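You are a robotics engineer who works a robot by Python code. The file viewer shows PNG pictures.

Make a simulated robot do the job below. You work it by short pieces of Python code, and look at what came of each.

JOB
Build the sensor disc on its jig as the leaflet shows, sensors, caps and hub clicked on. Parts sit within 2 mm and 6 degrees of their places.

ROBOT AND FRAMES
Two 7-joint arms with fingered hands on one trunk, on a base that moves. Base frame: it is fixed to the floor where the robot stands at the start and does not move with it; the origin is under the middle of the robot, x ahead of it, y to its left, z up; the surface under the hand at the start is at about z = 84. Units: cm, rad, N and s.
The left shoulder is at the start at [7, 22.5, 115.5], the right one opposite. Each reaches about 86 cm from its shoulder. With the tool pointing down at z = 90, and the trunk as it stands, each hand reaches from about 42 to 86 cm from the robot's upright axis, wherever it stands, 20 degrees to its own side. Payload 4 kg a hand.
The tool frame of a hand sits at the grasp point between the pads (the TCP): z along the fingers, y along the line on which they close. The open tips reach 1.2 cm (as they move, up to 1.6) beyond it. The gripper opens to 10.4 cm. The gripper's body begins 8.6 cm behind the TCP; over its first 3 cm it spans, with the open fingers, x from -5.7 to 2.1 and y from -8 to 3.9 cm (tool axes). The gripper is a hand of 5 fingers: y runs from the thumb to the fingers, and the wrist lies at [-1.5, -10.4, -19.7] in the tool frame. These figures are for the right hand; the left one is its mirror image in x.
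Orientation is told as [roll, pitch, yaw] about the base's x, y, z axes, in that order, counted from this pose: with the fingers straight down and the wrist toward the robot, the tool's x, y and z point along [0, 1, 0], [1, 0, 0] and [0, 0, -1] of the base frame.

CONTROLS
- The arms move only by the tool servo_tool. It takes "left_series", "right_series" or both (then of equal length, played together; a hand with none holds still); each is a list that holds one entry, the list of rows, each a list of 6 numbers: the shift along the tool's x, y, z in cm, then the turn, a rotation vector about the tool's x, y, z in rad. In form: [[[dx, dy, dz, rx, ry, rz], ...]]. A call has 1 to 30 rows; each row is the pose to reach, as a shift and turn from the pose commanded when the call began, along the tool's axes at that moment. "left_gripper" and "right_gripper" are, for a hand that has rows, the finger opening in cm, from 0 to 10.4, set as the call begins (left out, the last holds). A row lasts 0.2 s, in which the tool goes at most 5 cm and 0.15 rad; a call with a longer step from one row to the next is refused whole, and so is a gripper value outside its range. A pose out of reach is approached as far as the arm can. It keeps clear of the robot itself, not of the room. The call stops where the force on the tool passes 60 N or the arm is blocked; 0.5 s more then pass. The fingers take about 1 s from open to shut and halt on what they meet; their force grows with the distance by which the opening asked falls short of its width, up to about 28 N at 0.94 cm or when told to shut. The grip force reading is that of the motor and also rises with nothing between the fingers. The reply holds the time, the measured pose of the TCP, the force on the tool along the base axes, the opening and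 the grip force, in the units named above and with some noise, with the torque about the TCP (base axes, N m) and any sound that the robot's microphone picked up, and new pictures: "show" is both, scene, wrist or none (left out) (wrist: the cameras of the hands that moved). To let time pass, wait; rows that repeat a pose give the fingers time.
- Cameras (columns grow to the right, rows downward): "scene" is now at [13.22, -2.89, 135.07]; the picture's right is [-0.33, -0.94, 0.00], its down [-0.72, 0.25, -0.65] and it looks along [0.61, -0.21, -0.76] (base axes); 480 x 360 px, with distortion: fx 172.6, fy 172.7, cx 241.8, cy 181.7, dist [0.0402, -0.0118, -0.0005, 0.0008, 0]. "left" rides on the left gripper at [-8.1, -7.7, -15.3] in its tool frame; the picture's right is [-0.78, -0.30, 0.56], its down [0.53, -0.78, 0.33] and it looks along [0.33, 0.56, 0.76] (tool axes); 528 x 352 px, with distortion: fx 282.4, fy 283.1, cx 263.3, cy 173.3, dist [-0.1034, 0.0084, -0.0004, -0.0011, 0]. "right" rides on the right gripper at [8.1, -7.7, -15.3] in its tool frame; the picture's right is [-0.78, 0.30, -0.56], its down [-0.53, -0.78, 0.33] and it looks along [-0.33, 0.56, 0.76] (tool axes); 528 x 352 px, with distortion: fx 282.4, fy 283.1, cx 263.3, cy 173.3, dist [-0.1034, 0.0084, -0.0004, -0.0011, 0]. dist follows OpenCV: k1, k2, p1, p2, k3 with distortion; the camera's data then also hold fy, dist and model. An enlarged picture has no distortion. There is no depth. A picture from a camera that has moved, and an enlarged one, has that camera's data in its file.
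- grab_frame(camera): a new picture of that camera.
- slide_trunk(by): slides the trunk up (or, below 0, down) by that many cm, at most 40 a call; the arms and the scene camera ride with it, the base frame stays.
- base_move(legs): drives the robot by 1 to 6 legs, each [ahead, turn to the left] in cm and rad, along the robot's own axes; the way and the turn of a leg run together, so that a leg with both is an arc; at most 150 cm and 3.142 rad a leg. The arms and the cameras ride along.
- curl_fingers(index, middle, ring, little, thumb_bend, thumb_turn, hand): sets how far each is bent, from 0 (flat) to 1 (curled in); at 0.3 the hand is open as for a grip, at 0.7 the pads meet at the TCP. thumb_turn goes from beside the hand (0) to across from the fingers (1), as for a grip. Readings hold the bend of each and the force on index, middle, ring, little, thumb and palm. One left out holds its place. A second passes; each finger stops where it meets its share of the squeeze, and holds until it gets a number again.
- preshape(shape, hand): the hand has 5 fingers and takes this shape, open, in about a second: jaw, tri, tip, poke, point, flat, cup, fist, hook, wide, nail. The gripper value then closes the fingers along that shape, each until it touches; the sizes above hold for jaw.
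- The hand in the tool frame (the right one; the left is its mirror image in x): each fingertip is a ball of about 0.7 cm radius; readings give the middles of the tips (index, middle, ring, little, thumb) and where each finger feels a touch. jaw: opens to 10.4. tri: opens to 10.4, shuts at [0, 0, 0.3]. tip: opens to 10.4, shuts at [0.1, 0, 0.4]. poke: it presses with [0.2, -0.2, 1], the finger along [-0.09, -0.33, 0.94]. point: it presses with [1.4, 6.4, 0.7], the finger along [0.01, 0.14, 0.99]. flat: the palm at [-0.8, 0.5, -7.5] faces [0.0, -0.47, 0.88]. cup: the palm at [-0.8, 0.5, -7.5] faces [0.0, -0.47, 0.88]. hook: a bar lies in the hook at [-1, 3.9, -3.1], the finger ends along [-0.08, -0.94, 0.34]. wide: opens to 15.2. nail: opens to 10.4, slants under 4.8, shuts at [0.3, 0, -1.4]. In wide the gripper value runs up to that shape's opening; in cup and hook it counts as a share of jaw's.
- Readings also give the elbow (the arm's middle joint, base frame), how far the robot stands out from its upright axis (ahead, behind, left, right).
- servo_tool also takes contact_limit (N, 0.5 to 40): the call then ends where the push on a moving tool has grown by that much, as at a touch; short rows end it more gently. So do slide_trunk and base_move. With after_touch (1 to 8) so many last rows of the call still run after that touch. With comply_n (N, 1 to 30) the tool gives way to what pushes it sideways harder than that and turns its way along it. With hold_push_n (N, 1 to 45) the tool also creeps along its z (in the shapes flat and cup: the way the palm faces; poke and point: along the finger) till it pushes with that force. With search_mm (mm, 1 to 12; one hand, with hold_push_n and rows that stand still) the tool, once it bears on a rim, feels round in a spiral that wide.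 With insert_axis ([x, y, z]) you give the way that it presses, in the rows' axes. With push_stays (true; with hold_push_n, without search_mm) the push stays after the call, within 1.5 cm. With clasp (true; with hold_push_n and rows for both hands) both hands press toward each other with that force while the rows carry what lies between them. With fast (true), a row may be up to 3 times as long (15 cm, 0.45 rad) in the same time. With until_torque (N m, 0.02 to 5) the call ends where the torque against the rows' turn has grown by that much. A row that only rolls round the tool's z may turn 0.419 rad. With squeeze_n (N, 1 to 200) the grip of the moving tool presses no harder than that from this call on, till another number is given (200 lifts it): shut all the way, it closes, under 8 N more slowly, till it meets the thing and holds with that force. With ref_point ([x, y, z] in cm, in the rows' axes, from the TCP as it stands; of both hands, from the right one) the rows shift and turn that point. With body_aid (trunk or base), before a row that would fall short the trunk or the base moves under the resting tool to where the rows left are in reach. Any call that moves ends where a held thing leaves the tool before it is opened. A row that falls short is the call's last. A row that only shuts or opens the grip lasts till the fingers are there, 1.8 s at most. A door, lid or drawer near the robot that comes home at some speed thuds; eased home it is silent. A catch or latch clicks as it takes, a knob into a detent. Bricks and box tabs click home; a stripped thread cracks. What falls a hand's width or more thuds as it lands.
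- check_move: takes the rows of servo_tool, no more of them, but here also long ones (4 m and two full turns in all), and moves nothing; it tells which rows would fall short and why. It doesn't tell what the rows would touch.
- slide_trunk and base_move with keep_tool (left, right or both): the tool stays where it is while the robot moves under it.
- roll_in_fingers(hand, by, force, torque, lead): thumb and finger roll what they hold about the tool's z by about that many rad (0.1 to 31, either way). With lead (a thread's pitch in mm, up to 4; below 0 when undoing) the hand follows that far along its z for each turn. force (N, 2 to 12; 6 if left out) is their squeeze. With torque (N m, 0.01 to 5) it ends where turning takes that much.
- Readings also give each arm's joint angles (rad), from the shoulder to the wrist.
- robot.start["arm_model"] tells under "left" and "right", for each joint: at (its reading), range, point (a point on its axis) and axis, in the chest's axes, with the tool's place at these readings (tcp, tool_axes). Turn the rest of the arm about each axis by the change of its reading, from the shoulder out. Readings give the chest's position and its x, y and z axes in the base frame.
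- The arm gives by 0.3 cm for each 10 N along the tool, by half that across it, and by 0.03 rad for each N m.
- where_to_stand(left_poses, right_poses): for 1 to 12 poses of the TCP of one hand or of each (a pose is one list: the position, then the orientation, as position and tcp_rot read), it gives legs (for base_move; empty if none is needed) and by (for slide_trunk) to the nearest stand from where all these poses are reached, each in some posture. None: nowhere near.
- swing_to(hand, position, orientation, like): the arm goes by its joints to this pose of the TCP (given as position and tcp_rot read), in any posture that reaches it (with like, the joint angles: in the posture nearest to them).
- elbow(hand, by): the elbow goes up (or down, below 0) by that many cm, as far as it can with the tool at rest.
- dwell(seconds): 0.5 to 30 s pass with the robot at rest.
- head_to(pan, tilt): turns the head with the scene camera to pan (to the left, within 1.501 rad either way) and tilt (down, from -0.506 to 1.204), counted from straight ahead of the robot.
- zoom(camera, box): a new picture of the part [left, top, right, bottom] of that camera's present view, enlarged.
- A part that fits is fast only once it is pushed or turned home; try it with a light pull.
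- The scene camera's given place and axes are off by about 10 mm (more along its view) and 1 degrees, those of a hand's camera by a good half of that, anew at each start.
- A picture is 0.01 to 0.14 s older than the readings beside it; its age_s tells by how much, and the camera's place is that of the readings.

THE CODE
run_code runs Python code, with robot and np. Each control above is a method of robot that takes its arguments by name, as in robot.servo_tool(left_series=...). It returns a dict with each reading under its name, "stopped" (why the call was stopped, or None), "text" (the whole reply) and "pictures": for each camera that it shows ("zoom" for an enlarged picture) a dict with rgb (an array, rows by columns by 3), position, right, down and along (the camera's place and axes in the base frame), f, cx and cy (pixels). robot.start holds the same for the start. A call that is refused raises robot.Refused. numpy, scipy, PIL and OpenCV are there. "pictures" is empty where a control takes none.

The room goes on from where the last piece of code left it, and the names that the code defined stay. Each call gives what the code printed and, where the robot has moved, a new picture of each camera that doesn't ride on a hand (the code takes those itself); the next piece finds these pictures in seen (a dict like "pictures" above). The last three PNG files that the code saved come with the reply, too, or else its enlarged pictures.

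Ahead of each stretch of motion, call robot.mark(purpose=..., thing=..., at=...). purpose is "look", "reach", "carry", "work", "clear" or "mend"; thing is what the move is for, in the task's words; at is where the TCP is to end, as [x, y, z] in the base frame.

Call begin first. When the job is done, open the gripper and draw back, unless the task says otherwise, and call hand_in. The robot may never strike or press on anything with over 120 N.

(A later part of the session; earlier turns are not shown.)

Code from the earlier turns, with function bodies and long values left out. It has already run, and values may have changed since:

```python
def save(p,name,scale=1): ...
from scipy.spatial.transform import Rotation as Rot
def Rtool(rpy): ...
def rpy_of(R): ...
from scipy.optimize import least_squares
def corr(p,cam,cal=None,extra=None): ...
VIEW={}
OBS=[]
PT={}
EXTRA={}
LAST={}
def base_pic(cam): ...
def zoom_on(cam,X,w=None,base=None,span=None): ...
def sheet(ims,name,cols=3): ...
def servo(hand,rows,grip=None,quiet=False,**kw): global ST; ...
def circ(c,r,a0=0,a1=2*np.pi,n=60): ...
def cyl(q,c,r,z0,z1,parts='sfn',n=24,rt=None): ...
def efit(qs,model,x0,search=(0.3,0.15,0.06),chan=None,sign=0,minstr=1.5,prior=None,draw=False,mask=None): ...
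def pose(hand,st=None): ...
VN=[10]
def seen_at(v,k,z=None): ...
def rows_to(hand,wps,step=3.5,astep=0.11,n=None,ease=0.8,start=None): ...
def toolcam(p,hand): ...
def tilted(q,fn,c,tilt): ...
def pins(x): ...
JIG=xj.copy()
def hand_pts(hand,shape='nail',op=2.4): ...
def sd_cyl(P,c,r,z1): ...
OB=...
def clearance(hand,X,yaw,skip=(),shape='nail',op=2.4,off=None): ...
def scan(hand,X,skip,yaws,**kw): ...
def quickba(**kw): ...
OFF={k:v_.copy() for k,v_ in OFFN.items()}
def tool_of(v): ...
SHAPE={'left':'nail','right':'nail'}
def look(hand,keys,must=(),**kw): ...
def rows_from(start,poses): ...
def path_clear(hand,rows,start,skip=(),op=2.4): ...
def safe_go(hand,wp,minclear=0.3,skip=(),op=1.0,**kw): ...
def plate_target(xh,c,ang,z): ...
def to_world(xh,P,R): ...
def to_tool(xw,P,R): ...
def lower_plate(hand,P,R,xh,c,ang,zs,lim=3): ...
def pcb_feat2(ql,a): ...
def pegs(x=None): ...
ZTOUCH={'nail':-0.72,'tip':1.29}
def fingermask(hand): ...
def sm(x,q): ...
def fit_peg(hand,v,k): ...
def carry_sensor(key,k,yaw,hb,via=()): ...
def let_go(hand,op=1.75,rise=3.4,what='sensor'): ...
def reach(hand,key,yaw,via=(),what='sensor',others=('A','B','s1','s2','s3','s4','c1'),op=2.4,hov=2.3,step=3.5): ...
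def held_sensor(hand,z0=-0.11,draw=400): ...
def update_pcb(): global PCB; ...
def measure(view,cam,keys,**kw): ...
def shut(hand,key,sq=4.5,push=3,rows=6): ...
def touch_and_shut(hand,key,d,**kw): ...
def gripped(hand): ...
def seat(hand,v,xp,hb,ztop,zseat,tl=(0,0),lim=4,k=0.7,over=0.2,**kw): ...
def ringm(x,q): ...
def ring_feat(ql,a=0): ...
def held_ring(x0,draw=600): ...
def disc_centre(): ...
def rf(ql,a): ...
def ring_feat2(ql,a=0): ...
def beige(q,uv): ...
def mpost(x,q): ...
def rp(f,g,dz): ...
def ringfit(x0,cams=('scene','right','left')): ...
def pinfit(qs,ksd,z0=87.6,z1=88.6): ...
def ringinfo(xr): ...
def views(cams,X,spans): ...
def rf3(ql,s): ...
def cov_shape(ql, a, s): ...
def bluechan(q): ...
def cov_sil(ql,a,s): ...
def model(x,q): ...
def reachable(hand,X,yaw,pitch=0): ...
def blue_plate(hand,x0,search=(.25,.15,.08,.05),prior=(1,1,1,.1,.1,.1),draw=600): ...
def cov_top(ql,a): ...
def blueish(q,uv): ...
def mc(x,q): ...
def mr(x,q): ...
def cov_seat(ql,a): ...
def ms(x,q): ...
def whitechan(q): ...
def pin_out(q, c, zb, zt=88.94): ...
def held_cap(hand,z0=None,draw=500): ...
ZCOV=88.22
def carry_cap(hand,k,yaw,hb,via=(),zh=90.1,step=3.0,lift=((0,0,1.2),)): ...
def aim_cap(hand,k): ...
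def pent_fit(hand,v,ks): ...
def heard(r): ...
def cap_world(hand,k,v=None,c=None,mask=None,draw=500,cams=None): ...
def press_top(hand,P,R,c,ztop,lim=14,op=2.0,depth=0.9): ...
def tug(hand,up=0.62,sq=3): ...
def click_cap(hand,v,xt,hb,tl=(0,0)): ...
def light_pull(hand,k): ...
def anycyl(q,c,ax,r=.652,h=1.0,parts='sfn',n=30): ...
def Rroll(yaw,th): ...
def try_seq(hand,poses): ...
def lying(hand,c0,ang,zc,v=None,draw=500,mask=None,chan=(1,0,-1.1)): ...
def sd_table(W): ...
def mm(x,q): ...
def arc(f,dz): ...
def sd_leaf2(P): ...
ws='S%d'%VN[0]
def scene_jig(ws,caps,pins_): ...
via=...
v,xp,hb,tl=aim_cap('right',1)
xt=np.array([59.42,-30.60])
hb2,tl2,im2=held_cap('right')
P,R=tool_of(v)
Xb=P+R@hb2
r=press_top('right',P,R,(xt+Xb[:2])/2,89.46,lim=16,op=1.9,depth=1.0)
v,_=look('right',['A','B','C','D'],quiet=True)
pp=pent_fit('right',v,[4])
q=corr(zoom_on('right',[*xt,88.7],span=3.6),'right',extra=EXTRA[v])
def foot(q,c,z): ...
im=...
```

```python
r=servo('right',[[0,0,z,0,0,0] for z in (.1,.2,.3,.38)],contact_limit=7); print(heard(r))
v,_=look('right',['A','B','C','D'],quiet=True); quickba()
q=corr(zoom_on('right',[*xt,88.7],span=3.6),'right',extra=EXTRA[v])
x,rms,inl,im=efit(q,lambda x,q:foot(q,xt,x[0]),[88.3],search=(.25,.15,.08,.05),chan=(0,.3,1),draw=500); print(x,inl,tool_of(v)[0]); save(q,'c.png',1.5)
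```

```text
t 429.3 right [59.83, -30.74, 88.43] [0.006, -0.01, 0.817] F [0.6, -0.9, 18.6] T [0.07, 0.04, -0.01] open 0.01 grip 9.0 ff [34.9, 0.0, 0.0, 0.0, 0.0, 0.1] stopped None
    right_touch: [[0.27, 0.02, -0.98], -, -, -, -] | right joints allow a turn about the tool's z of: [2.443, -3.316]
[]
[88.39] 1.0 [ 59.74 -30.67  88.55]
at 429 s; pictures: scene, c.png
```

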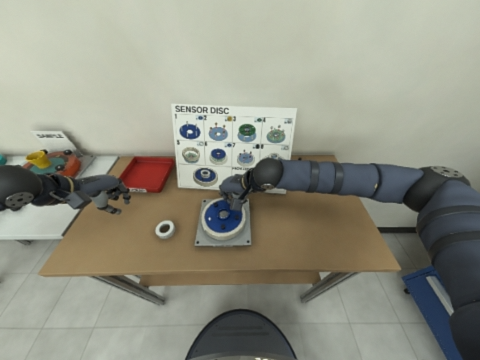

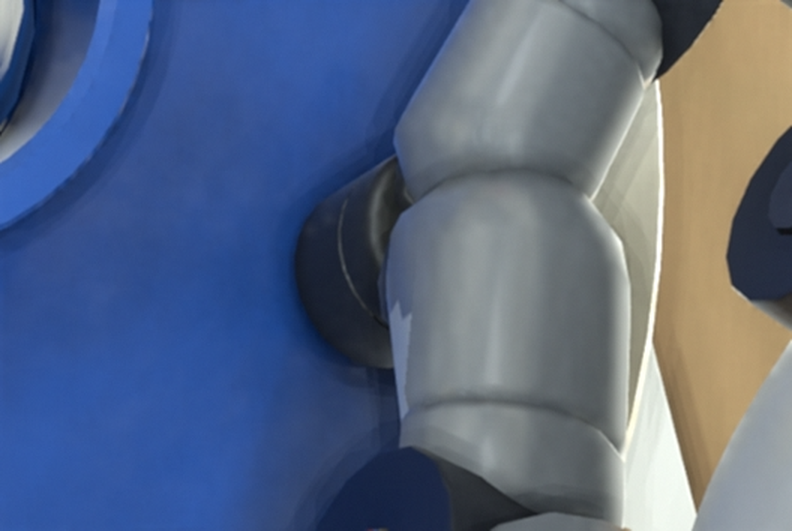

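```python
robot.mark(purpose='mend',thing='cap',at=[59.8,-30.7,89.6])
r=servo('right',[[0,0,-z,0,0,0] for z in (.4,.8,1.2,1.55)]); print(heard(r))
base_pic('right'); save(zoom_on('right',[*xt,89.0],span=4.5),'a.png',1.5)
```

```text
t 430.5 right [59.71, -30.84, 88.94] [0.007, 0.004, 0.816] F [-0.3, -0.6, -0.3] T [-0.03, 0.02, 0.0] open 0.01 grip 8.9 ff [0.0, 0.0, 0.0, 0.0, 0.0, 0.0] stopped None
    right joints allow a turn about the tool's z of: [2.443, -3.316] | heard: snap
['heard: snap']
at 431 s; pictures: scene, a.png
```

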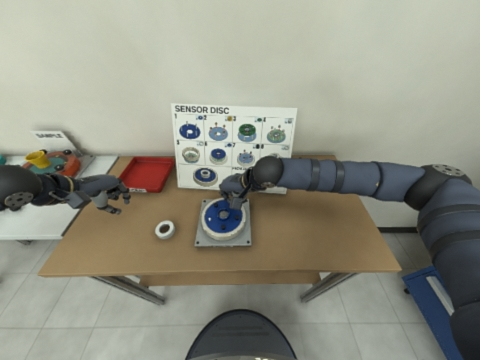

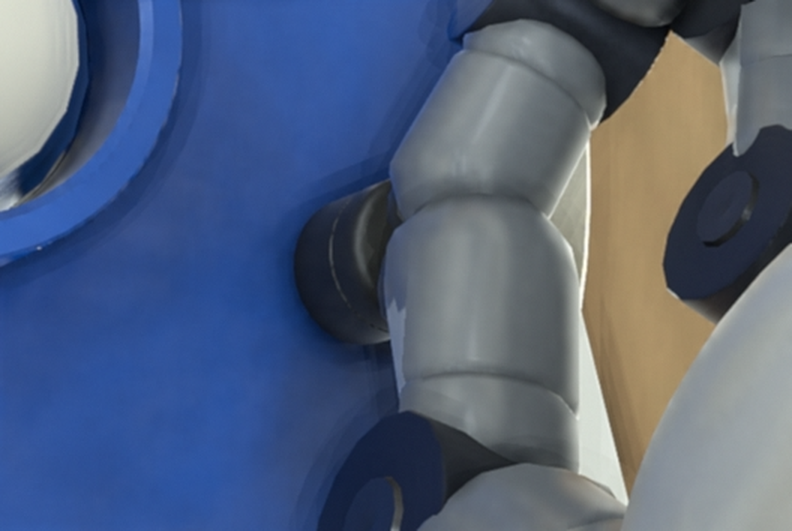

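```python
def pull_test(hand,k,sq=4.5):
    P,R=pose(hand); robot.mark(purpose='work',thing='cap',at=list((P-[0,0,1]).round(1)))
    servo(hand,[[0]*6]*2,grip=2.3,quiet=True)
    v,_=look(hand,['A','B','C','D'],quiet=True); quickba()
    q=corr(zoom_on(hand,[*pins(JIG)[k],88.9],span=3.6),hand,extra=EXTRA[v])
    xc,rms,inl,im=efit(q,lambda x,q:cyl(q,x,.652,88.21,89.21,'sfn',n=30),pins(JIG)[k],search=(.25,.15,.08,.05),chan=(0,.3,1),draw=400); print('cap',xc,'d',(xc-pins(JIG)[k]).round(3),inl); sheet(im,'a.png',1)
    zb=ZCOV+ZTOUCH[SHAPE[hand]]-OFF[hand][2]+(.13 if SHAPE[hand]=='nail' else .03)
    P,R=tool_of(v); d=R.T@(np.array([*xc,zb])-P)-OFF[hand]; print(d); assert np.hypot(*(R@d)[:2])<.35
    dv=R@d; servo(hand,[list(R.T@[dv[0],dv[1],dv[2]*f])+[0,0,0] for f in (.3,.6,.85,1)],contact_limit=2,quiet=True)
    servo(hand,[[0]*6]*3,grip=0,squeeze_n=sq,quiet=True); up=R.T@[0,0,1.]
    r=servo(hand,[list(up*z)+[0,0,0] for z in (.12,.25,.33,.33,.33)]); print('pull',r[hand+'_mean force'],heard(r))
    base_pic(hand); q=corr(zoom_on(hand,[*xc,88.9],span=3.6),hand); save(q,'b.png',1); return r
r=pull_test('right',1)
```

```text
cap [ 59.52 -30.61] d [0.1 0. ] 0.9444444444444444
[-0.02  0.07  1.34]
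t 435.8 right [59.86, -30.75, 87.71] [0.007, 0.002, 0.814] F [-0.1, -0.4, -1.5] T [0.0, 0.0, 0.01] open 0.74 grip 4.8 ff [4.5, 0.0, 0.1, 0.1, 4.6, 0.0] stopped None
    left_mean force: [0.05, 0.26, -0.08] | right_mean force: [-0.17, 0.09, -1.86] | right_touch: [[0.27, 0.54, -1.25], -, -, -, [0.2, -0.82, -1.35]] | right joints allow a turn about the tool's z of: [2.443, -3.316]
pull [-0.17, 0.09, -1.86] []
at 436 s; pictures: scene, a.png, b.png
```

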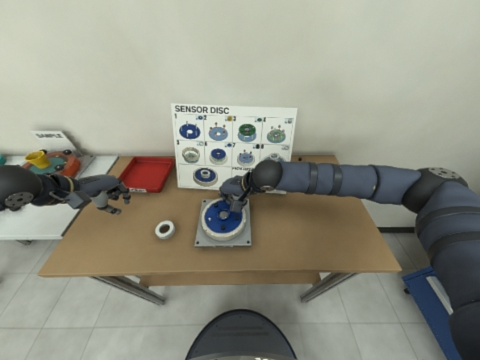

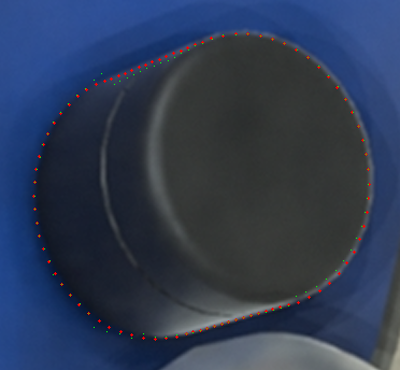

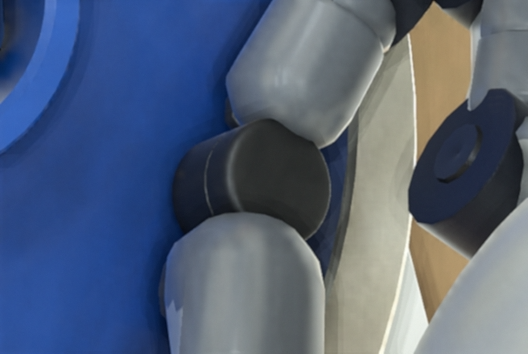

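```python
r=let_go('right',op=2.2,rise=4.6,what='cap')
OB['P2']=lambda P:sd_cyl(P,pins(JIG)[1],.66,89.25)
base_pic('scene'); VN[0]+=1; ws='S%d'%VN[0]; measure(ws,'scene',['A','C','D'],quiet=True); v,_=look('right',['A','B','C','D'],quiet=True); quickba()
def cap2(k,vs,draw=250):
    qq=[corr(zoom_on(c,[*pins(JIG)[k],88.9],span=3.6),c,extra=EXTRA[w]) for c,w in vs]
    x,rms,inl,im=efit(qq,lambda x,q:cyl(q,x[:2],.652,x[2],x[2]+1,'sfn',n=30),[*pins(JIG)[k],88.25],search=(.25,.15,.08,.05),chan=(0,.3,1),draw=draw); print('cap',k,x.round(3),'inl %.2f'%inl); return x,im
ims=[]
for k in range(4): x,im=cap2(k,[('scene',ws),('right',v)]); ims+=im
sheet(ims,'a.png',4); pp=pent_fit('right',v,[4]); save(LAST['right'],'b.png',1.5)
```

```text
cap 0 [ 59.86 -25.35  88.29] inl 0.76
cap 1 [ 59.43 -30.63  88.23] inl 0.68
cap 2 [ 54.22 -31.79  88.32] inl 0.79
cap 3 [ 51.5  -27.27  88.33] inl 0.86
4 [-0.03  0.01] 0.82
jig [ 56.01 -27.64   0.54] res 0.0
at 438 s; pictures: scene, a.png, b.png
```

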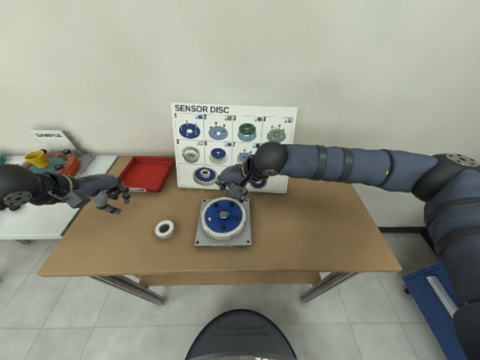

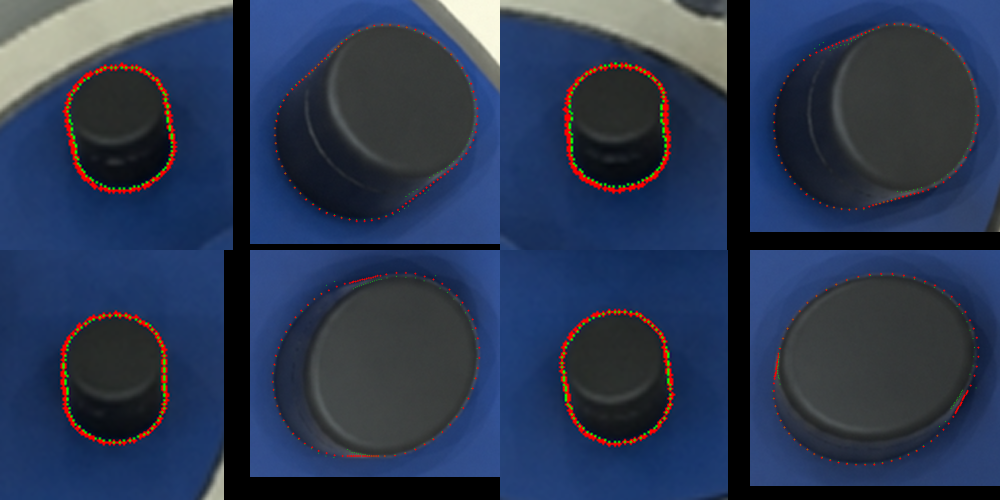

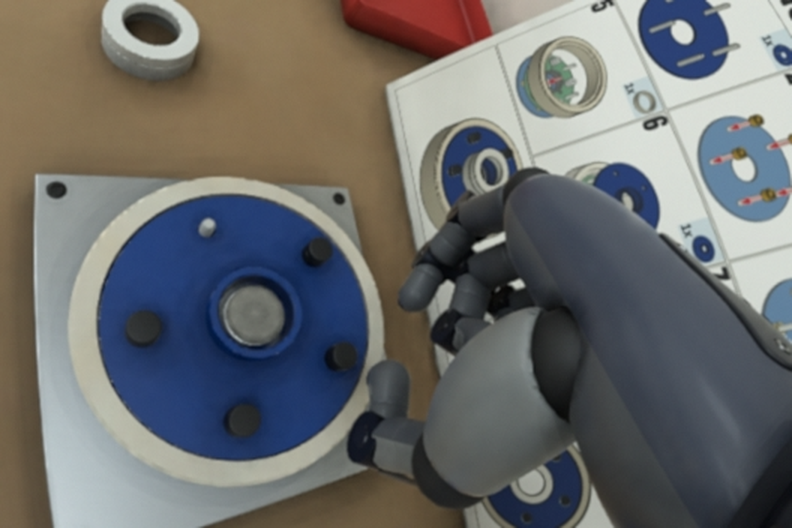

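```python
SHAPE['right']='tip'; OFF['right']=np.array([0.03,-0.08,0.35])
print(clearance('right',pose('right')[0],.81,shape='tip',op=10.4,off=np.zeros(3)))
R4=Rroll(0.06,-.15); g4=np.array([*PT['c4'][:2],84.97])-R4@OFF['right']
wp=[(np.array([58.5,-45,93.0]),[0,0,.65]),(np.array([64,-63,91.5]),Rroll(.35,-.08)),(np.array([74,-67,89.3]),Rroll(.12,-.15)),(g4+[-1.8,-.6,2.7],R4)]
rows=rows_to('right',wp); path_clear('right',rows,pose('right'),op=2.2); print(robot.check_move(right_series=[rows.round(5).tolist()])['text'])
print(try_seq('right',wp+[(g4,R4)]))
for dz in (2,1,0): print(dz,[(k,round(float((OB[k](g4+[0,0,dz]+hand_pts('right','tip',2.2)[0]@R4.T)-hand_pts('right','tip',2.2)[1]).min()),2)) for k in ('wall','leaflet')])
```

```text
(3.0668322182643357, 'ring')
1:2.2P2 2:2.3P2 3:2.9P2 4:3.6ring 5:4.8ring 6:6.8ring 7:7.8leaflet 8:7.0leaflet 9:6.1leaflet 10:5.5leaflet 11:6.1leaflet 12:7.7leaflet 13:9.3leaflet 14:10.9leaflet 15:10.0c4 16:7.6c4 17:5.5c4 18:3.8c4 19:2.6c4 20:2.0c4 21:1.9c4
every row is in reach
right fingertips at the last pose, as now bent (base frame): [[83.6, -64.4, 89.5], [81.4, -66.1, 92.6], [81.2, -67.8, 93.2], [81.2, -69.0, 93.7], [79.8, -64.5, 89.6]]
Traceback (most recent call last):
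  File "code182", line 6, in <module>
    print(try_seq('right',wp+[(g4,R4)]))
          ~~~~~~~^^^^^^^^^^^^^^^^^^^^^^
  File "code152", line 5, in try_seq
    P,R=pose(hand); t=robot.check_move(**{hand+'_series':[np.round(rows_from((P,R),poses),4).tolist()]})['text']; return 'ok' if t.startswith('every row') else t[28:140].replace('\n',' ')
                                                                   ~~~~~~~~~^^^^^^^^^^^^^
  File "code51", line 3, in rows_from
    p0,R0_=start; return [list(R0_.T@(np.array(p)-p0))+list(Rot.from_matrix(R0_.T@R).as_rotvec()) for p,R in poses]
                                                            ~~~~~~~~~~~~~~~^^^^^^^^^
ValueError: Expected `matrix` to have shape (3, 3) or (N, 3, 3), got (3,)
at 438 s; pictures: scene
```

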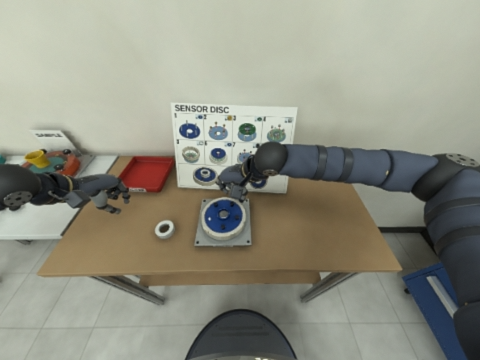

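```python
wp[0]=(wp[0][0],Rtool([0,0,.65])); t=try_seq('right',wp+[(g4,R4)]); print(t); assert t=='ok'
Pp,rr=hand_pts('right','tip',2.2)
for dz in (2,1,0): print(dz,[(k,round(float((OB[k](g4+[0,0,dz]+Pp@R4.T)-rr).min()),2)) for k in ('wall','leaflet')])
robot.mark(purpose='reach',thing='cap',at=list(g4.round(1)))
ST=robot.preshape(shape='tip',hand='right')
r=safe_go('right',wp,op=2.2,grip=2.2,hold=1)
v,ims=look('right',[],must=['c4']); quickba(); print(PT['c4'],seen_at(v,'c4')); save(LAST['right'],'a.png',2); sheet(ims,'b.png',2)
base_pic('scene'); save(zoom_on('scene',[80,-60,92],span=24),'c.png',2)
```

```text
ok
2 [('wall', 0.8), ('leaflet', 1.57)]
1 [('wall', 0.8), ('leaflet', 1.58)]
0 [('wall', 0.8), ('leaflet', 1.62)]
21 rows; least clearance (1.86, 'c4', 21)
t 445.4 right [81.63, -64.36, 88.07] [0.153, -0.001, 0.064] F [0.3, 0.0, -0.5] T [-0.02, 0.0, 0.0] open 1.91 grip 0.0 ff [0.1, 0.1, 0.1, 0.0, 0.0, 0.0] stopped None
    right joints allow a turn about the tool's z of: [1.571, -0.524]
R128 c4 [ 83.43 -63.92   0.64] d [ 0.07 -0.04] rms 0.009 inl 0.79
[ 83.37 -63.88  85.01] [ 83.43 -63.92  85.01]
at 445 s; pictures: scene, a.png, b.png, c.png
```

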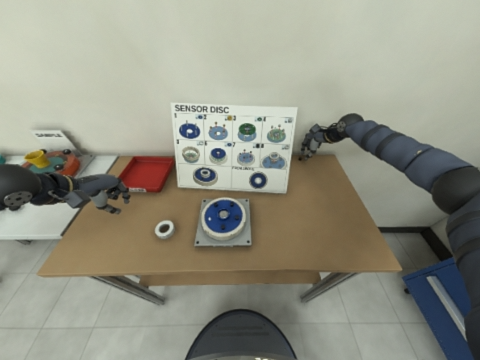

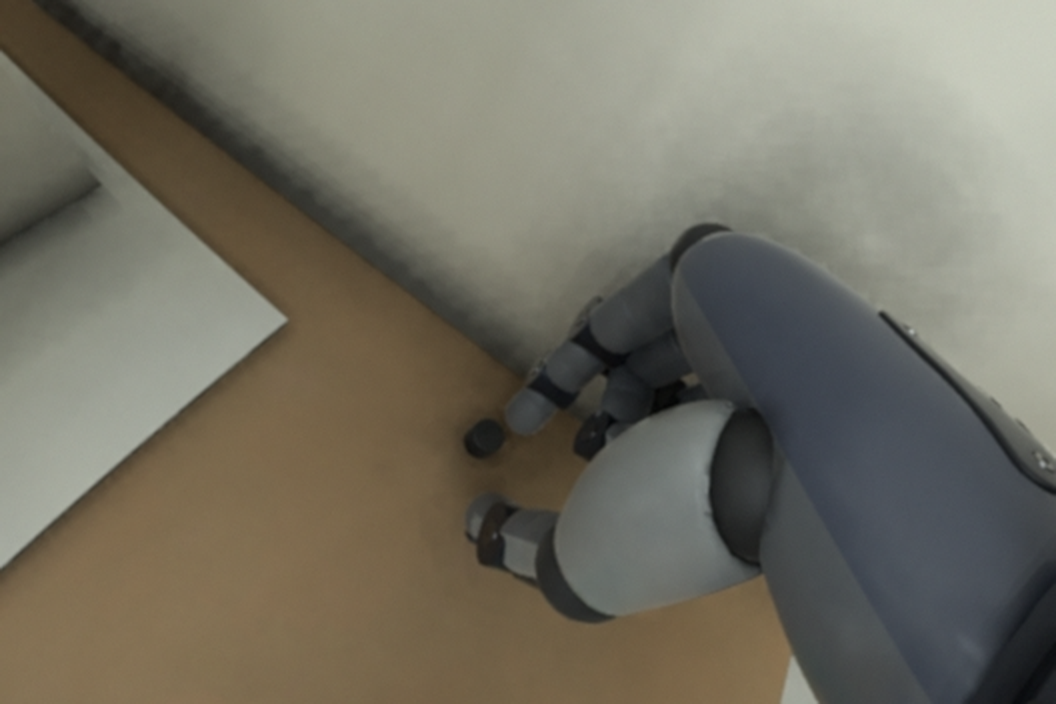

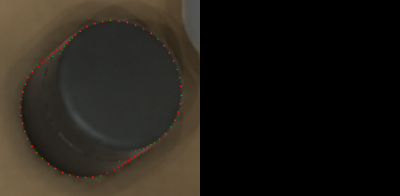

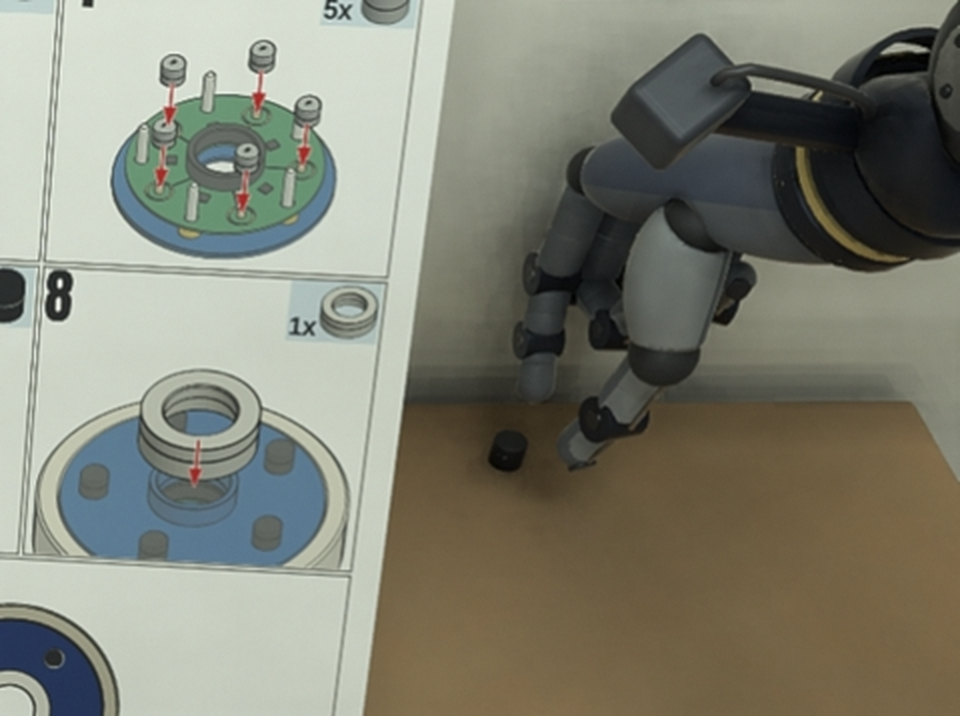

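```python
P,R=tool_of(v); X0=P+R@OFF['right']; Xc=seen_at(v,'c4'); print(X0,Xc,ST['right_fingertips'])
pts=[(X0[:2]+(Xc[:2]-X0[:2])*a,z) for a,z in ((.22,87.55),(.45,87.35),(.68,87.1),(.88,86.8),(1,86.45),(1,86.0),(1,85.5),(1,85.25),(1,85.05),(1,84.85),(1,84.65),(1,84.45))]
r=servo('right',rows_from((P,R),[(np.array([*xy,z])-R@OFF['right'],R) for xy,z in pts]),contact_limit=2)
v,ims=look('right',[],must=['c4']); P,R=pose('right'); X0=P+R@OFF['right']; print('pinch',X0,r['right_fingertips']); sheet(ims,'a.png',1); save(LAST['right'],'b.png',1.5)
q=corr(VIEW[v][1],'right'); ob=[o for o in OBS if o[0]==v and o[1]=='c4']; dr=ob[0][2]*q['right']+ob[0][3]*q['down']+q['along']; zt=X0[2]-.97+1.0
Xs=q['position']+dr*(zt-q['position'][2])/dr[2]; e=R.T@np.r_[(Xs-X0)[:2],0]; print(Xs,e)
```

```text
[ 81.61 -64.3   87.8 ] [ 83.43 -63.92  85.01] [[0.1, 1.84, 0.4], [-0.9, -0.51, -4.69], [-2.48, -0.68, -5.48], [-3.69, -0.81, -6.16], [0.01, -1.89, 0.25]]
t 448.3 right [83.58, -63.96, 85.24] [0.149, -0.004, 0.064] F [0.1, 0.3, 0.4] T [0.01, 0.0, 0.01] open 1.89 grip 0.1 ff [0.1, 0.1, 0.0, 0.0, 0.6, 0.0] stopped stopped in row 12 (right hand): the force on the tool changed by as much as was asked; the commanded pose now lies on the row's line, as far along as the tool got
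    right_touch: [-, -, -, -, [-0.58, -2.12, 1.26]] | right joints allow a turn about the tool's z of: [1.222, -0.349] | stopped in row 12 (right hand): the force on the tool changed by as much as was asked; the commanded pose now lies on the row's line, as far along as the tool got
R129 c4 [ 83.32 -63.8    0.64] d [-0.05  0.08] rms 0.008 inl 0.89
pinch [ 83.43 -63.98  84.84] [[0.1, 1.84, 0.4], [-0.9, -0.51, -4.69], [-2.48, -0.68, -5.48], [-3.69, -0.81, -6.16], [0.01, -1.89, 0.25]]
[ 83.38 -63.84  84.87] [ 0.14 -0.04  0.02]
at 448 s; pictures: scene, a.png, b.png
```

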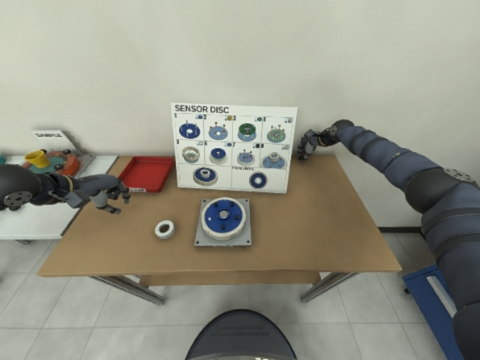

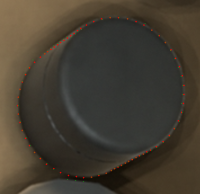

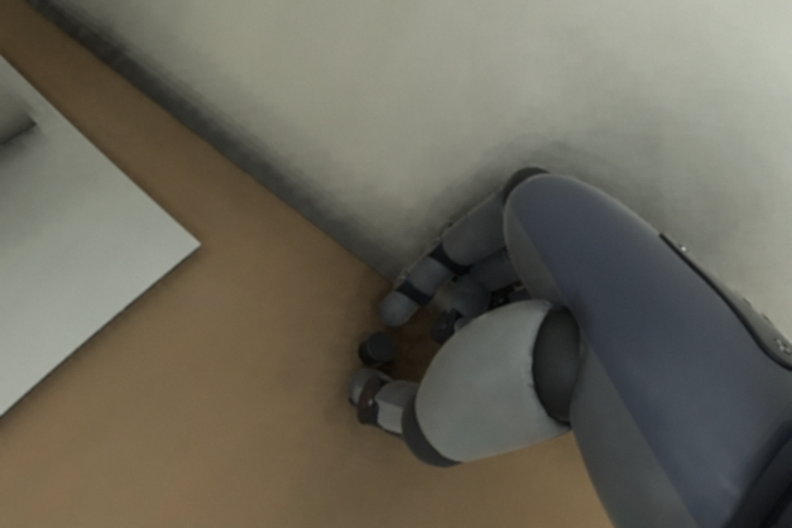

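```python
r=servo('right',[[e[0],e[1],e[2],0,0,0]]*6,grip=0,squeeze_n=5.5,hold_push_n=2); print(r['right_fingertips'])
def held_cap_w(hand,Xb0,draw=500):
    """cap near upright in the world; fitted in the world frame of the raw pose, returned in tool axes"""
    P,R=pose(hand); q=corr(zoom_on(hand,Xb0+[0,0,.5],span=3.6),hand)
    def model(x,q): return tilted(q,lambda ql:cyl(ql,[0,0],x[5],-1.0,0,'sfn',n=30),np.array(x[:3]),x[3:5])
    fm=fingermask(hand); qt=toolcam(zoom_on(hand,Xb0+[0,0,.5],span=3.6),hand); mk=lambda q,uv:fm(qt,uv); best=None
    for dx in (-.12,0,.12):
        for dy in (-.12,0,.12):
            x=efit(q,model,[Xb0[0]+dx,Xb0[1]+dy,Xb0[2]+1,0,0,.645],search=(.15,.1),prior=[1,1,.001,.001,.001,.001],mask=mk,chan=(1,.5,0))[0]
            o=efit(q,model,x,search=(.07,.05,.04),prior=[1,1,.003,.1,.1,.01],mask=mk,chan=(1,.5,0),draw=draw)
            if best is None or o[2]>best[2]: best=o
    x,rms,inl,im=best; b=x[:3]+Rot.from_rotvec([x[3],x[4],0]).apply([0,0,-1.0]); hb=R.T@(b-P)
    print('cap (world)',x.round(3).tolist(),'rms %.3f inl %.2f'%(rms,inl),'bottom in tool',hb.round(3)); return hb,x[3:5],im
base_pic('right'); P,R=pose('right'); hb,tl,im=held_cap_w('right',P+R@OFF['right']-[0,0,.97])
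assert gripped('right')
robot.mark(purpose='carry',thing='cap',at=[55.1,-23.3,89.7])
r=servo('right',rows_from((P,R),[(P+d_,R) for d_ in ([0,0,.25],[-.3,-.05,.55],[-1.0,-.25,.8],[-2,-.5,1.0])]))
base_pic('right'); P,R=pose('right'); hb2,tl2,im2=held_cap_w('right',P+R@hb); sheet(im+im2,'a.png',2)
```

```text
t 450.0 right [83.45, -63.83, 85.17] [0.149, -0.005, 0.064] F [0.2, -0.1, 2.6] T [0.0, -0.03, -0.01] open 0.37 grip 5.0 ff [6.8, 0.0, 0.1, 0.0, 7.2, 0.1] stopped None
    left_mean force: [0.23, 0.02, 0.0] | right_mean force: [0.01, -0.2, 1.55] | right_touch: [[-0.05, 0.56, 0.46], -, -, -, [0.0, -0.72, 0.5]] | right joints allow a turn about the tool's z of: [1.222, -0.349]
[[0.14, 0.99, 0.57], [-0.87, -0.36, -5.49], [-2.41, -0.72, -6.25], [-3.63, -0.75, -6.76], [-0.06, -1.18, 0.22]]
cap (world) [83.409, -63.888, 85.057, 0.003, 0.041, 0.653] rms 0.003 inl 0.37 bottom in tool [-0.1  -0.07  1.31]
t 451.2 right [81.41, -64.42, 86.06] [0.149, -0.005, 0.064] F [0.3, -1.4, -0.4] T [-0.02, -0.01, 0.0] open 0.35 grip 5.5 ff [6.2, 0.0, 0.0, 0.0, 6.2, 0.0] stopped None
    right_touch: [[0.06, 0.6, 0.48], -, -, -, [-0.04, -0.77, 0.4]] | right joints allow a turn about the tool's z of: [1.571, -0.524]
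cap (world) [81.432, -64.354, 85.807, 0.036, 0.037, 0.625] rms 0.011 inl 0.28 bottom in tool [-0.06 -0.09  1.32]
at 451 s; pictures: scene, a.png
```

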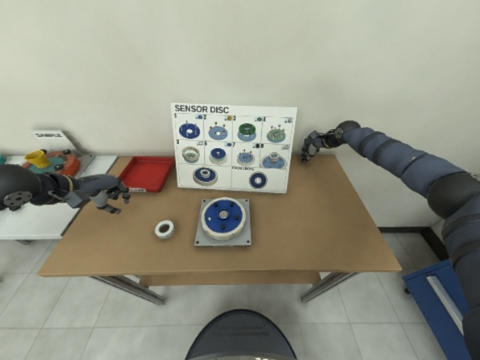

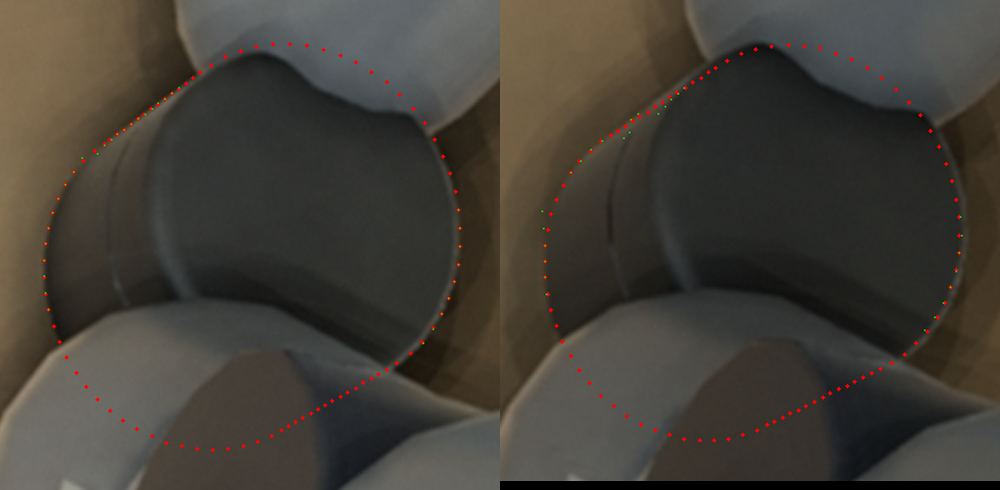

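```python
base_pic('scene'); VN[0]+=1; ws='S%d'%VN[0]; measure(ws,'scene',['A','B','C','D'],quiet=True); quickba(); JIG[:3]=scene_jig(ws,[0,1,2,3],[4])
OB.pop('c4',None); P,R=pose('right'); Rg=Rroll(.35,-.15); T=np.array([*pins(JIG)[4],90.4])-Rg@hb
print(clearance('right',[*pins(JIG)[4],89.2],rpy_of(Rg),['P5','ring'],shape='tip',op=2.0))
wp=[(np.array([74,-66.5,88.5]),Rroll(.1,-.15)),(np.array([63,-62,91.5]),Rroll(.2,-.15)),(np.array([56.5,-44,93.5]),Rroll(.3,-.15)),(T+[0,-2.2,1.2],Rg),(T,Rg)]
robot.mark(purpose='carry',thing='cap',at=list((T-[0,0,2]).round(1)))
r=safe_go('right',wp,op=1.3,step=3.3,hold=1)
base_pic('right'); P,R=pose('right'); hb3,tl3,im=held_cap_w('right',P+R@hb)
v,_=look('right',['A','B','C','D'],quiet=True); quickba()
q=corr(zoom_on('right',[*pins(JIG)[4],88.7],span=3.6),'right',extra=EXTRA.get(v))
xp,rms,inl,im2=efit(q,lambda x,q:pin_out(q,x[:2],88.16,88.96),pins(JIG)[4],search=(.25,.15,.08,.05),prior=[.3,.3],chan=(1,0,0),draw=500)
P,R=tool_of(v); print('pin',xp,pins(JIG)[4],inl,'cap bottom',P+R@hb3); sheet(im+im2,'a.png',2); save(LAST['right'],'b.png',1.5)
```

```text
cap 0 [ 0.06 -0.01] 0.87
cap 1 [ 0.07 -0.03] 0.96
cap 2 [ 0.05 -0.02] 0.9
cap 3 [ 0.03 -0.04] 1.0
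pin 4 [-0.02 -0.01] 0.89
jig [ 56.07 -27.67   0.54] 0.05
ring [ 55.97 -27.62] 0.73
(1.6664352404554146, 'P4')
25 rows; least clearance (1.86, 'P5', 25)
t 456.5 right [55.28, -23.24, 91.82] [0.152, 0.0, 0.349] F [-0.7, 0.2, -0.2] T [0.01, 0.01, -0.01] open 0.52 grip 5.1 ff [6.7, 0.0, 0.1, 0.0, 6.8, 0.1] stopped None
    right_touch: [[0.06, 0.49, 0.47], -, -, -, [-0.02, -0.79, 0.41]] | right joints allow a turn about the tool's z of: [1.92, -3.84]
cap (world) [55.209, -22.971, 91.409, -0.018, -0.014, 0.645] rms 0.002 inl 0.40 bottom in tool [-0.08 -0.15  1.31]
pin [ 54.99 -23.26] [ 55.05 -23.28] 0.47368421052631576 cap bottom [ 55.11 -23.08  90.39]
at 457 s; pictures: scene, c.png, a.png, b.png
```

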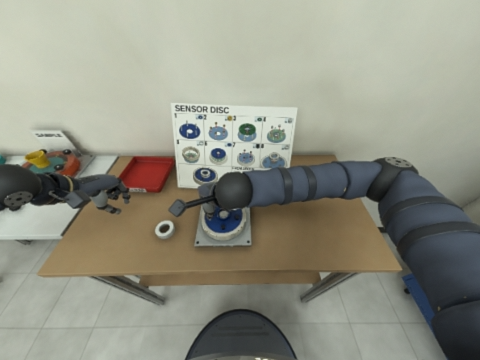

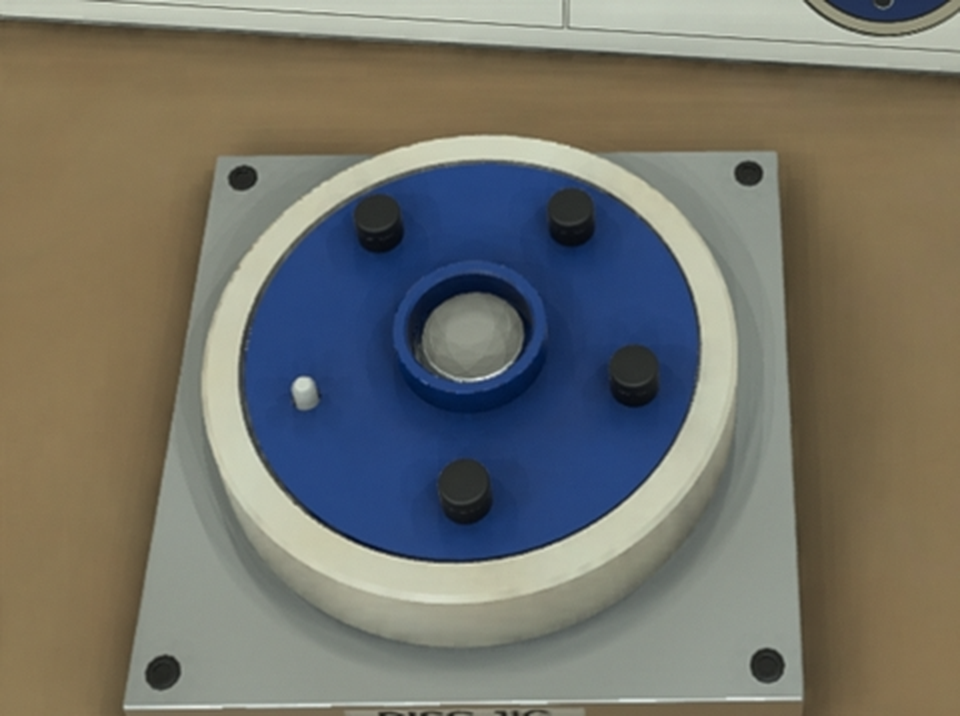

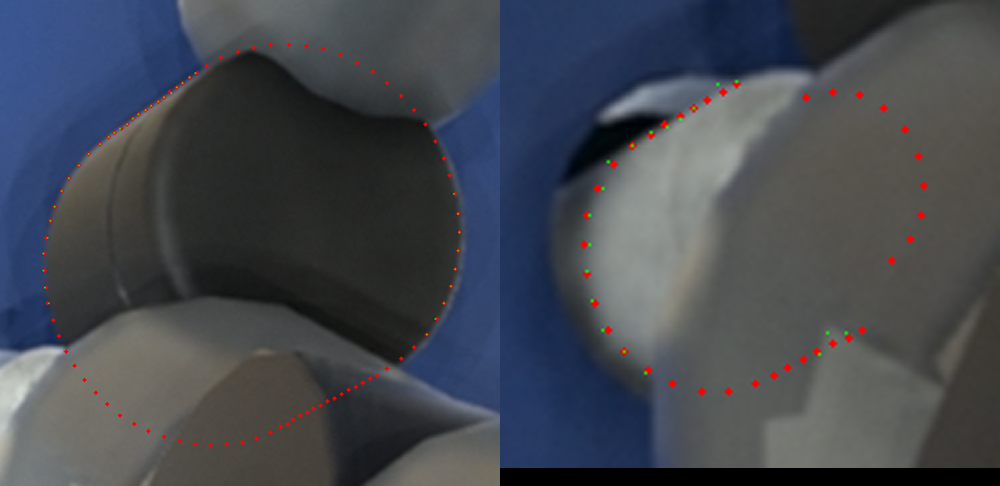

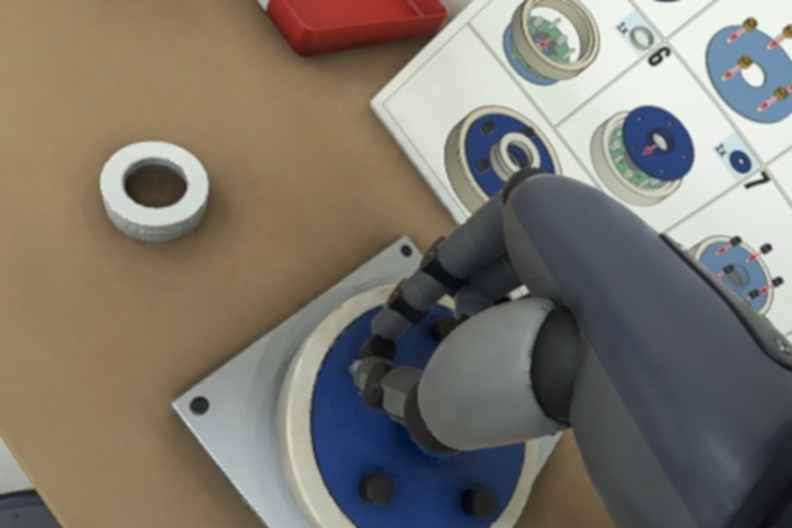

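```python
hbm=np.array([-.085,-.13,1.31]); xt=np.array([54.98,-23.27])
r=seat('right',v,xt,hbm,88.96,88.45,tl=(0,0),lim=3,over=0.05,k=0) if False else None
P,R=tool_of(v); at=lambda z:(np.array([*xt,z])-R@hbm,R)
r=servo('right',rows_from((P,R),[at(z) for z in (89.96,89.6,89.3,89.1,88.95,88.8,88.65,88.5,88.38)]),contact_limit=3); print(heard(r))
v,_=look('right',['A','B','C','D'],quiet=True); quickba(); P,R=pose('right'); hb4,tl4,im=held_cap_w('right',P+R@hbm); sheet(im,'a.png',1); P,R=tool_of(v); Xb=P+R@hb4; print(Xb)
```

```text
t 458.7 right [55.09, -23.43, 89.87] [0.152, -0.002, 0.349] F [0.5, 0.4, -0.7] T [0.02, -0.02, -0.03] open 0.55 grip 5.9 ff [5.5, 0.0, 0.0, 0.0, 4.7, 0.1] stopped None
    right_touch: [[0.09, 0.46, 0.39], -, -, -, [0.04, -0.67, 0.24]] | right joints allow a turn about the tool's z of: [1.92, -3.84]
[]
cap (world) [54.913, -23.299, 89.601, 0.029, -0.005, 0.657] rms 0.007 inl 0.39 bottom in tool [-0.04 -0.09  1.32]
[ 54.94 -23.3   88.62]
at 459 s; pictures: scene, a.png
```

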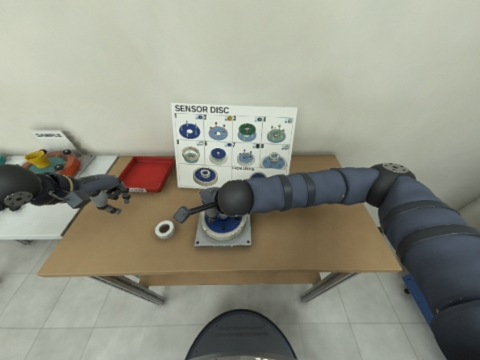

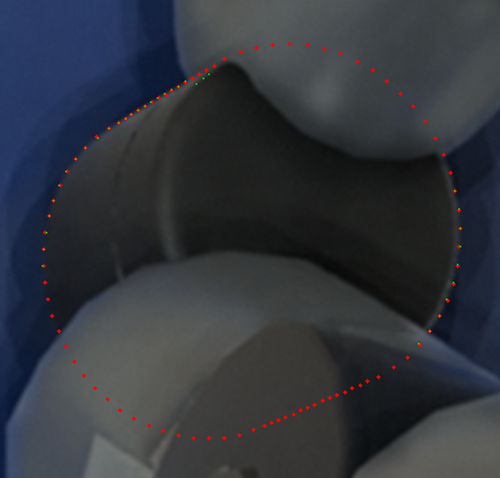

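```python
P,R=tool_of(v); Rs=Rtool([0,0,.35]); robot.mark(purpose='work',thing='cap',at=[55.0,-23.3,90.3])
T=np.array([*xt,89.46+.45])-Rs@[0.03,-0.08,1.29]
Rm=Rroll(.35,-.07)
r=servo('right',rows_from((P,R),[(P,R),(P+[0,0,.1],R),(P*.6+T*.4,R),(P*.2+T*.8,Rm),(T,Rs),(T,Rs)]),grip=2.1); print(heard(r))
v,_=look('right',['A','B','C','D'],quiet=True); quickba(); x,im=cap_world('right',4,v=v,c=xt); sheet(im,'a.png',1); print(tool_of(v)[0])
q=corr(zoom_on('right',[*xt,88.9],span=3.6),'right',extra=EXTRA[v])
for zb in (88.22,88.45):
    xc,rms,inl,im=efit(q,lambda x,q:cyl(q,x,.652,zb,zb+1,'sfn',n=30),xt,search=(.25,.15,.08,.05),chan=(0,.3,1),draw=400); print(zb,xc,inl)
save(zoom_on('right',[*xt,88.9],span=6),'b.png',1.5)
```

```text
t 461.2 right [54.93, -23.41, 91.16] [0.003, 0.006, 0.351] F [-0.5, 0.1, -0.1] T [0.0, 0.0, 0.03] open 2.37 grip 0.0 ff [0.0, 0.0, 0.0, 0.0, 0.0, 0.1] stopped None
    right joints allow a turn about the tool's z of: [1.745, -4.014]
[]
cap on P5 d [-0.01 -0.06] bottom z 88.377 tilt [-0.    0.01] rms 0.008 inl 0.82
[ 55.03 -23.37  91.18]
88.22 [ 55.03 -23.36] 0.8333333333333334
88.45 [ 54.9 -23.3] 0.7666666666666667
at 461 s; pictures: scene, a.png, b.png
```

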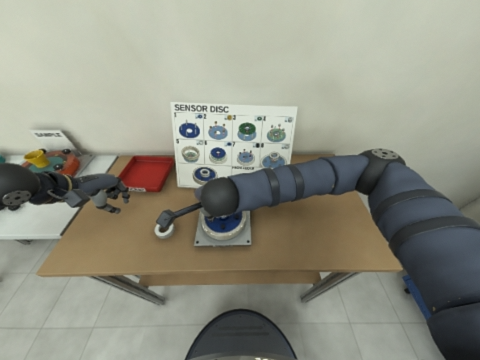

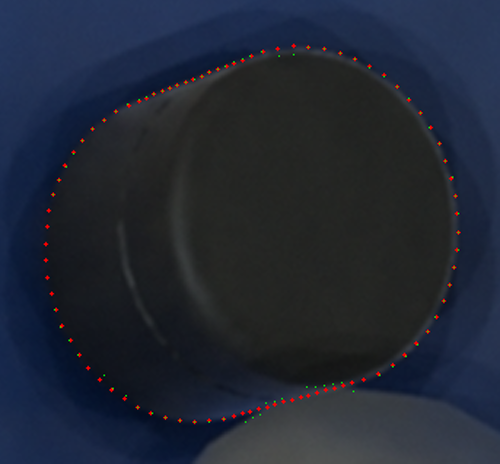

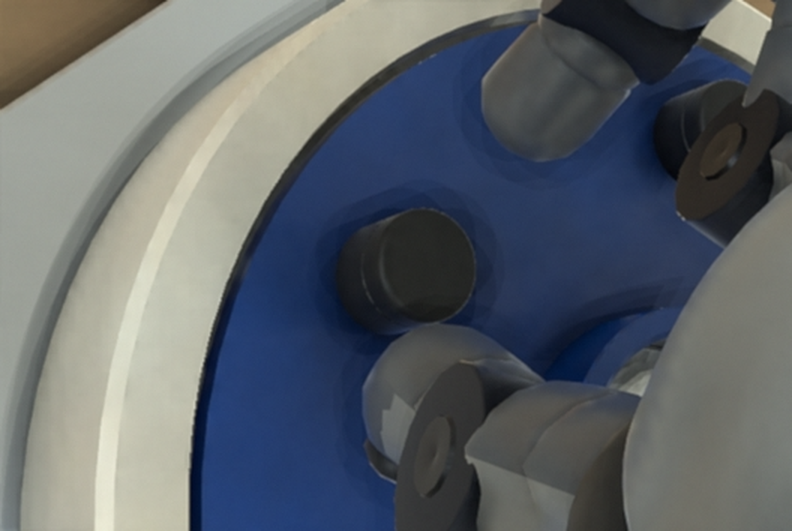

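```python
P,R=tool_of(v); xc=np.array([54.95,-23.32])
r=servo('right',[[0]*6]*2,grip=0,squeeze_n=9); t=np.array(r['right_fingertips']); print(t[0],t[4]); mid=(t[0]+t[4])/2
e=R.T@(np.array([*xc,0])-P*[1,1,0])-[(mid[0]+.05)/2,(mid[1]-.08)/2+.05,0]; print(e)
assert np.abs(e[:2]).max()<.35
zc0=P[2]-1.08-89.42; print('gap',zc0)
rows=[[e[0],e[1],z,0,0,0] for z in [zc0*.35,zc0*.7]+list(np.arange(zc0-.05,zc0+1.0,.125))]
r=servo('right',rows,contact_limit=16); print(heard(r),r['right_fingertips'])
base_pic('right'); save(zoom_on('right',[*xt,89.0],span=5),'a.png',1.5)
```

```text
t 463.1 right [55.13, -23.36, 91.16] [0.003, 0.006, 0.351] F [0.0, -0.4, -0.1] T [0.0, 0.0, -0.02] open 0.0 grip 8.7 ff [0.1, 0.0, 0.1, 0.0, 0.0, 0.0] stopped None
    left_mean force: [0.04, 0.04, 0.06] | right_mean force: [0.04, 0.01, -0.25] | right joints allow a turn about the tool's z of: [1.745, -4.014]
[0.08 0.6  0.41] [-0.02 -0.42  0.35]
[ 0.03 -0.11  0.  ]
gap 0.6830744171051464
t 466.1 right [55.07, -23.23, 90.57] [0.005, -0.004, 0.35] F [0.7, 0.9, 1.8] T [0.0, 0.01, 0.0] open 0.0 grip 9.1 ff [0.0, 0.0, 0.0, 0.0, 0.0, 0.0] stopped stopped in row 11 (right hand): the force on the tool changed by as much as was asked; the commanded pose now lies on the row's line, as far along as the tool got
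    right joints allow a turn about the tool's z of: [1.745, -4.014] | heard: snap | stopped in row 11 (right hand): the force on the tool changed by as much as was asked; the commanded pose now lies on the row's line, as far along as the tool got
['heard: snap'] [[0.08, 0.6, 0.41], [-0.84, -0.14, -5.83], [-2.48, -0.45, -6.55], [-3.68, -0.5, -7.15], [-0.16, -0.37, 0.3]]
at 466 s; pictures: scene, a.png
```

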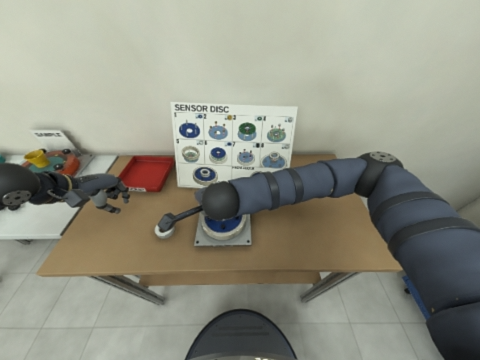

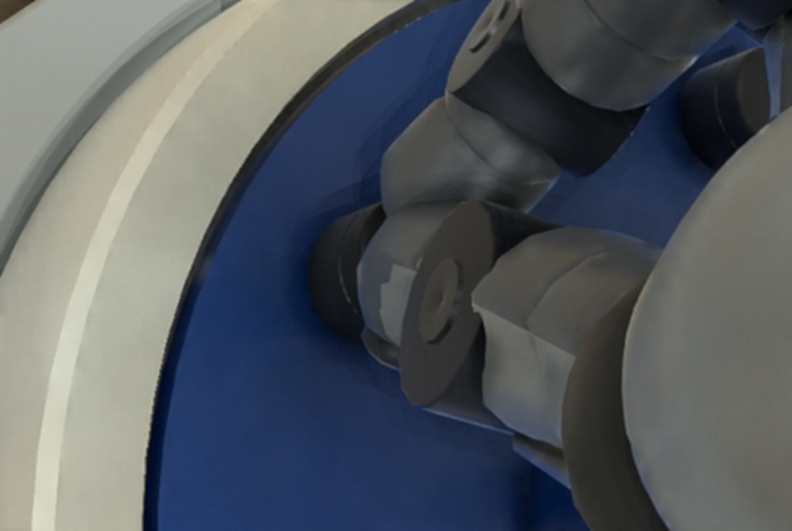

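```python
r=servo('right',[[0,0,-z,0,0,0] for z in (.25,.45)],quiet=True)
r=pull_test('right',4,sq=4)
```

```text
cap [ 54.98 -23.31] d [-0.07 -0.04] 0.9111111111111111
[-0.09  0.18  1.23]
t 472.7 right [55.09, -23.44, 89.8] [0.002, 0.007, 0.351] F [0.0, 0.0, -1.8] T [0.04, -0.01, 0.02] open 0.87 grip 4.0 ff [2.9, 0.0, 0.0, 0.0, 3.2, 0.0] stopped None
    left_mean force: [-0.15, -0.1, -0.04] | right_mean force: [-0.52, -0.82, -2.14] | right_touch: [[0.11, 0.59, 0.43], -, -, -, [-0.01, -0.62, 0.38]] | right joints allow a turn about the tool's z of: [1.745, -4.014]
pull [-0.52, -0.82, -2.14] []
at 473 s; pictures: scene, a.png, b.png
```

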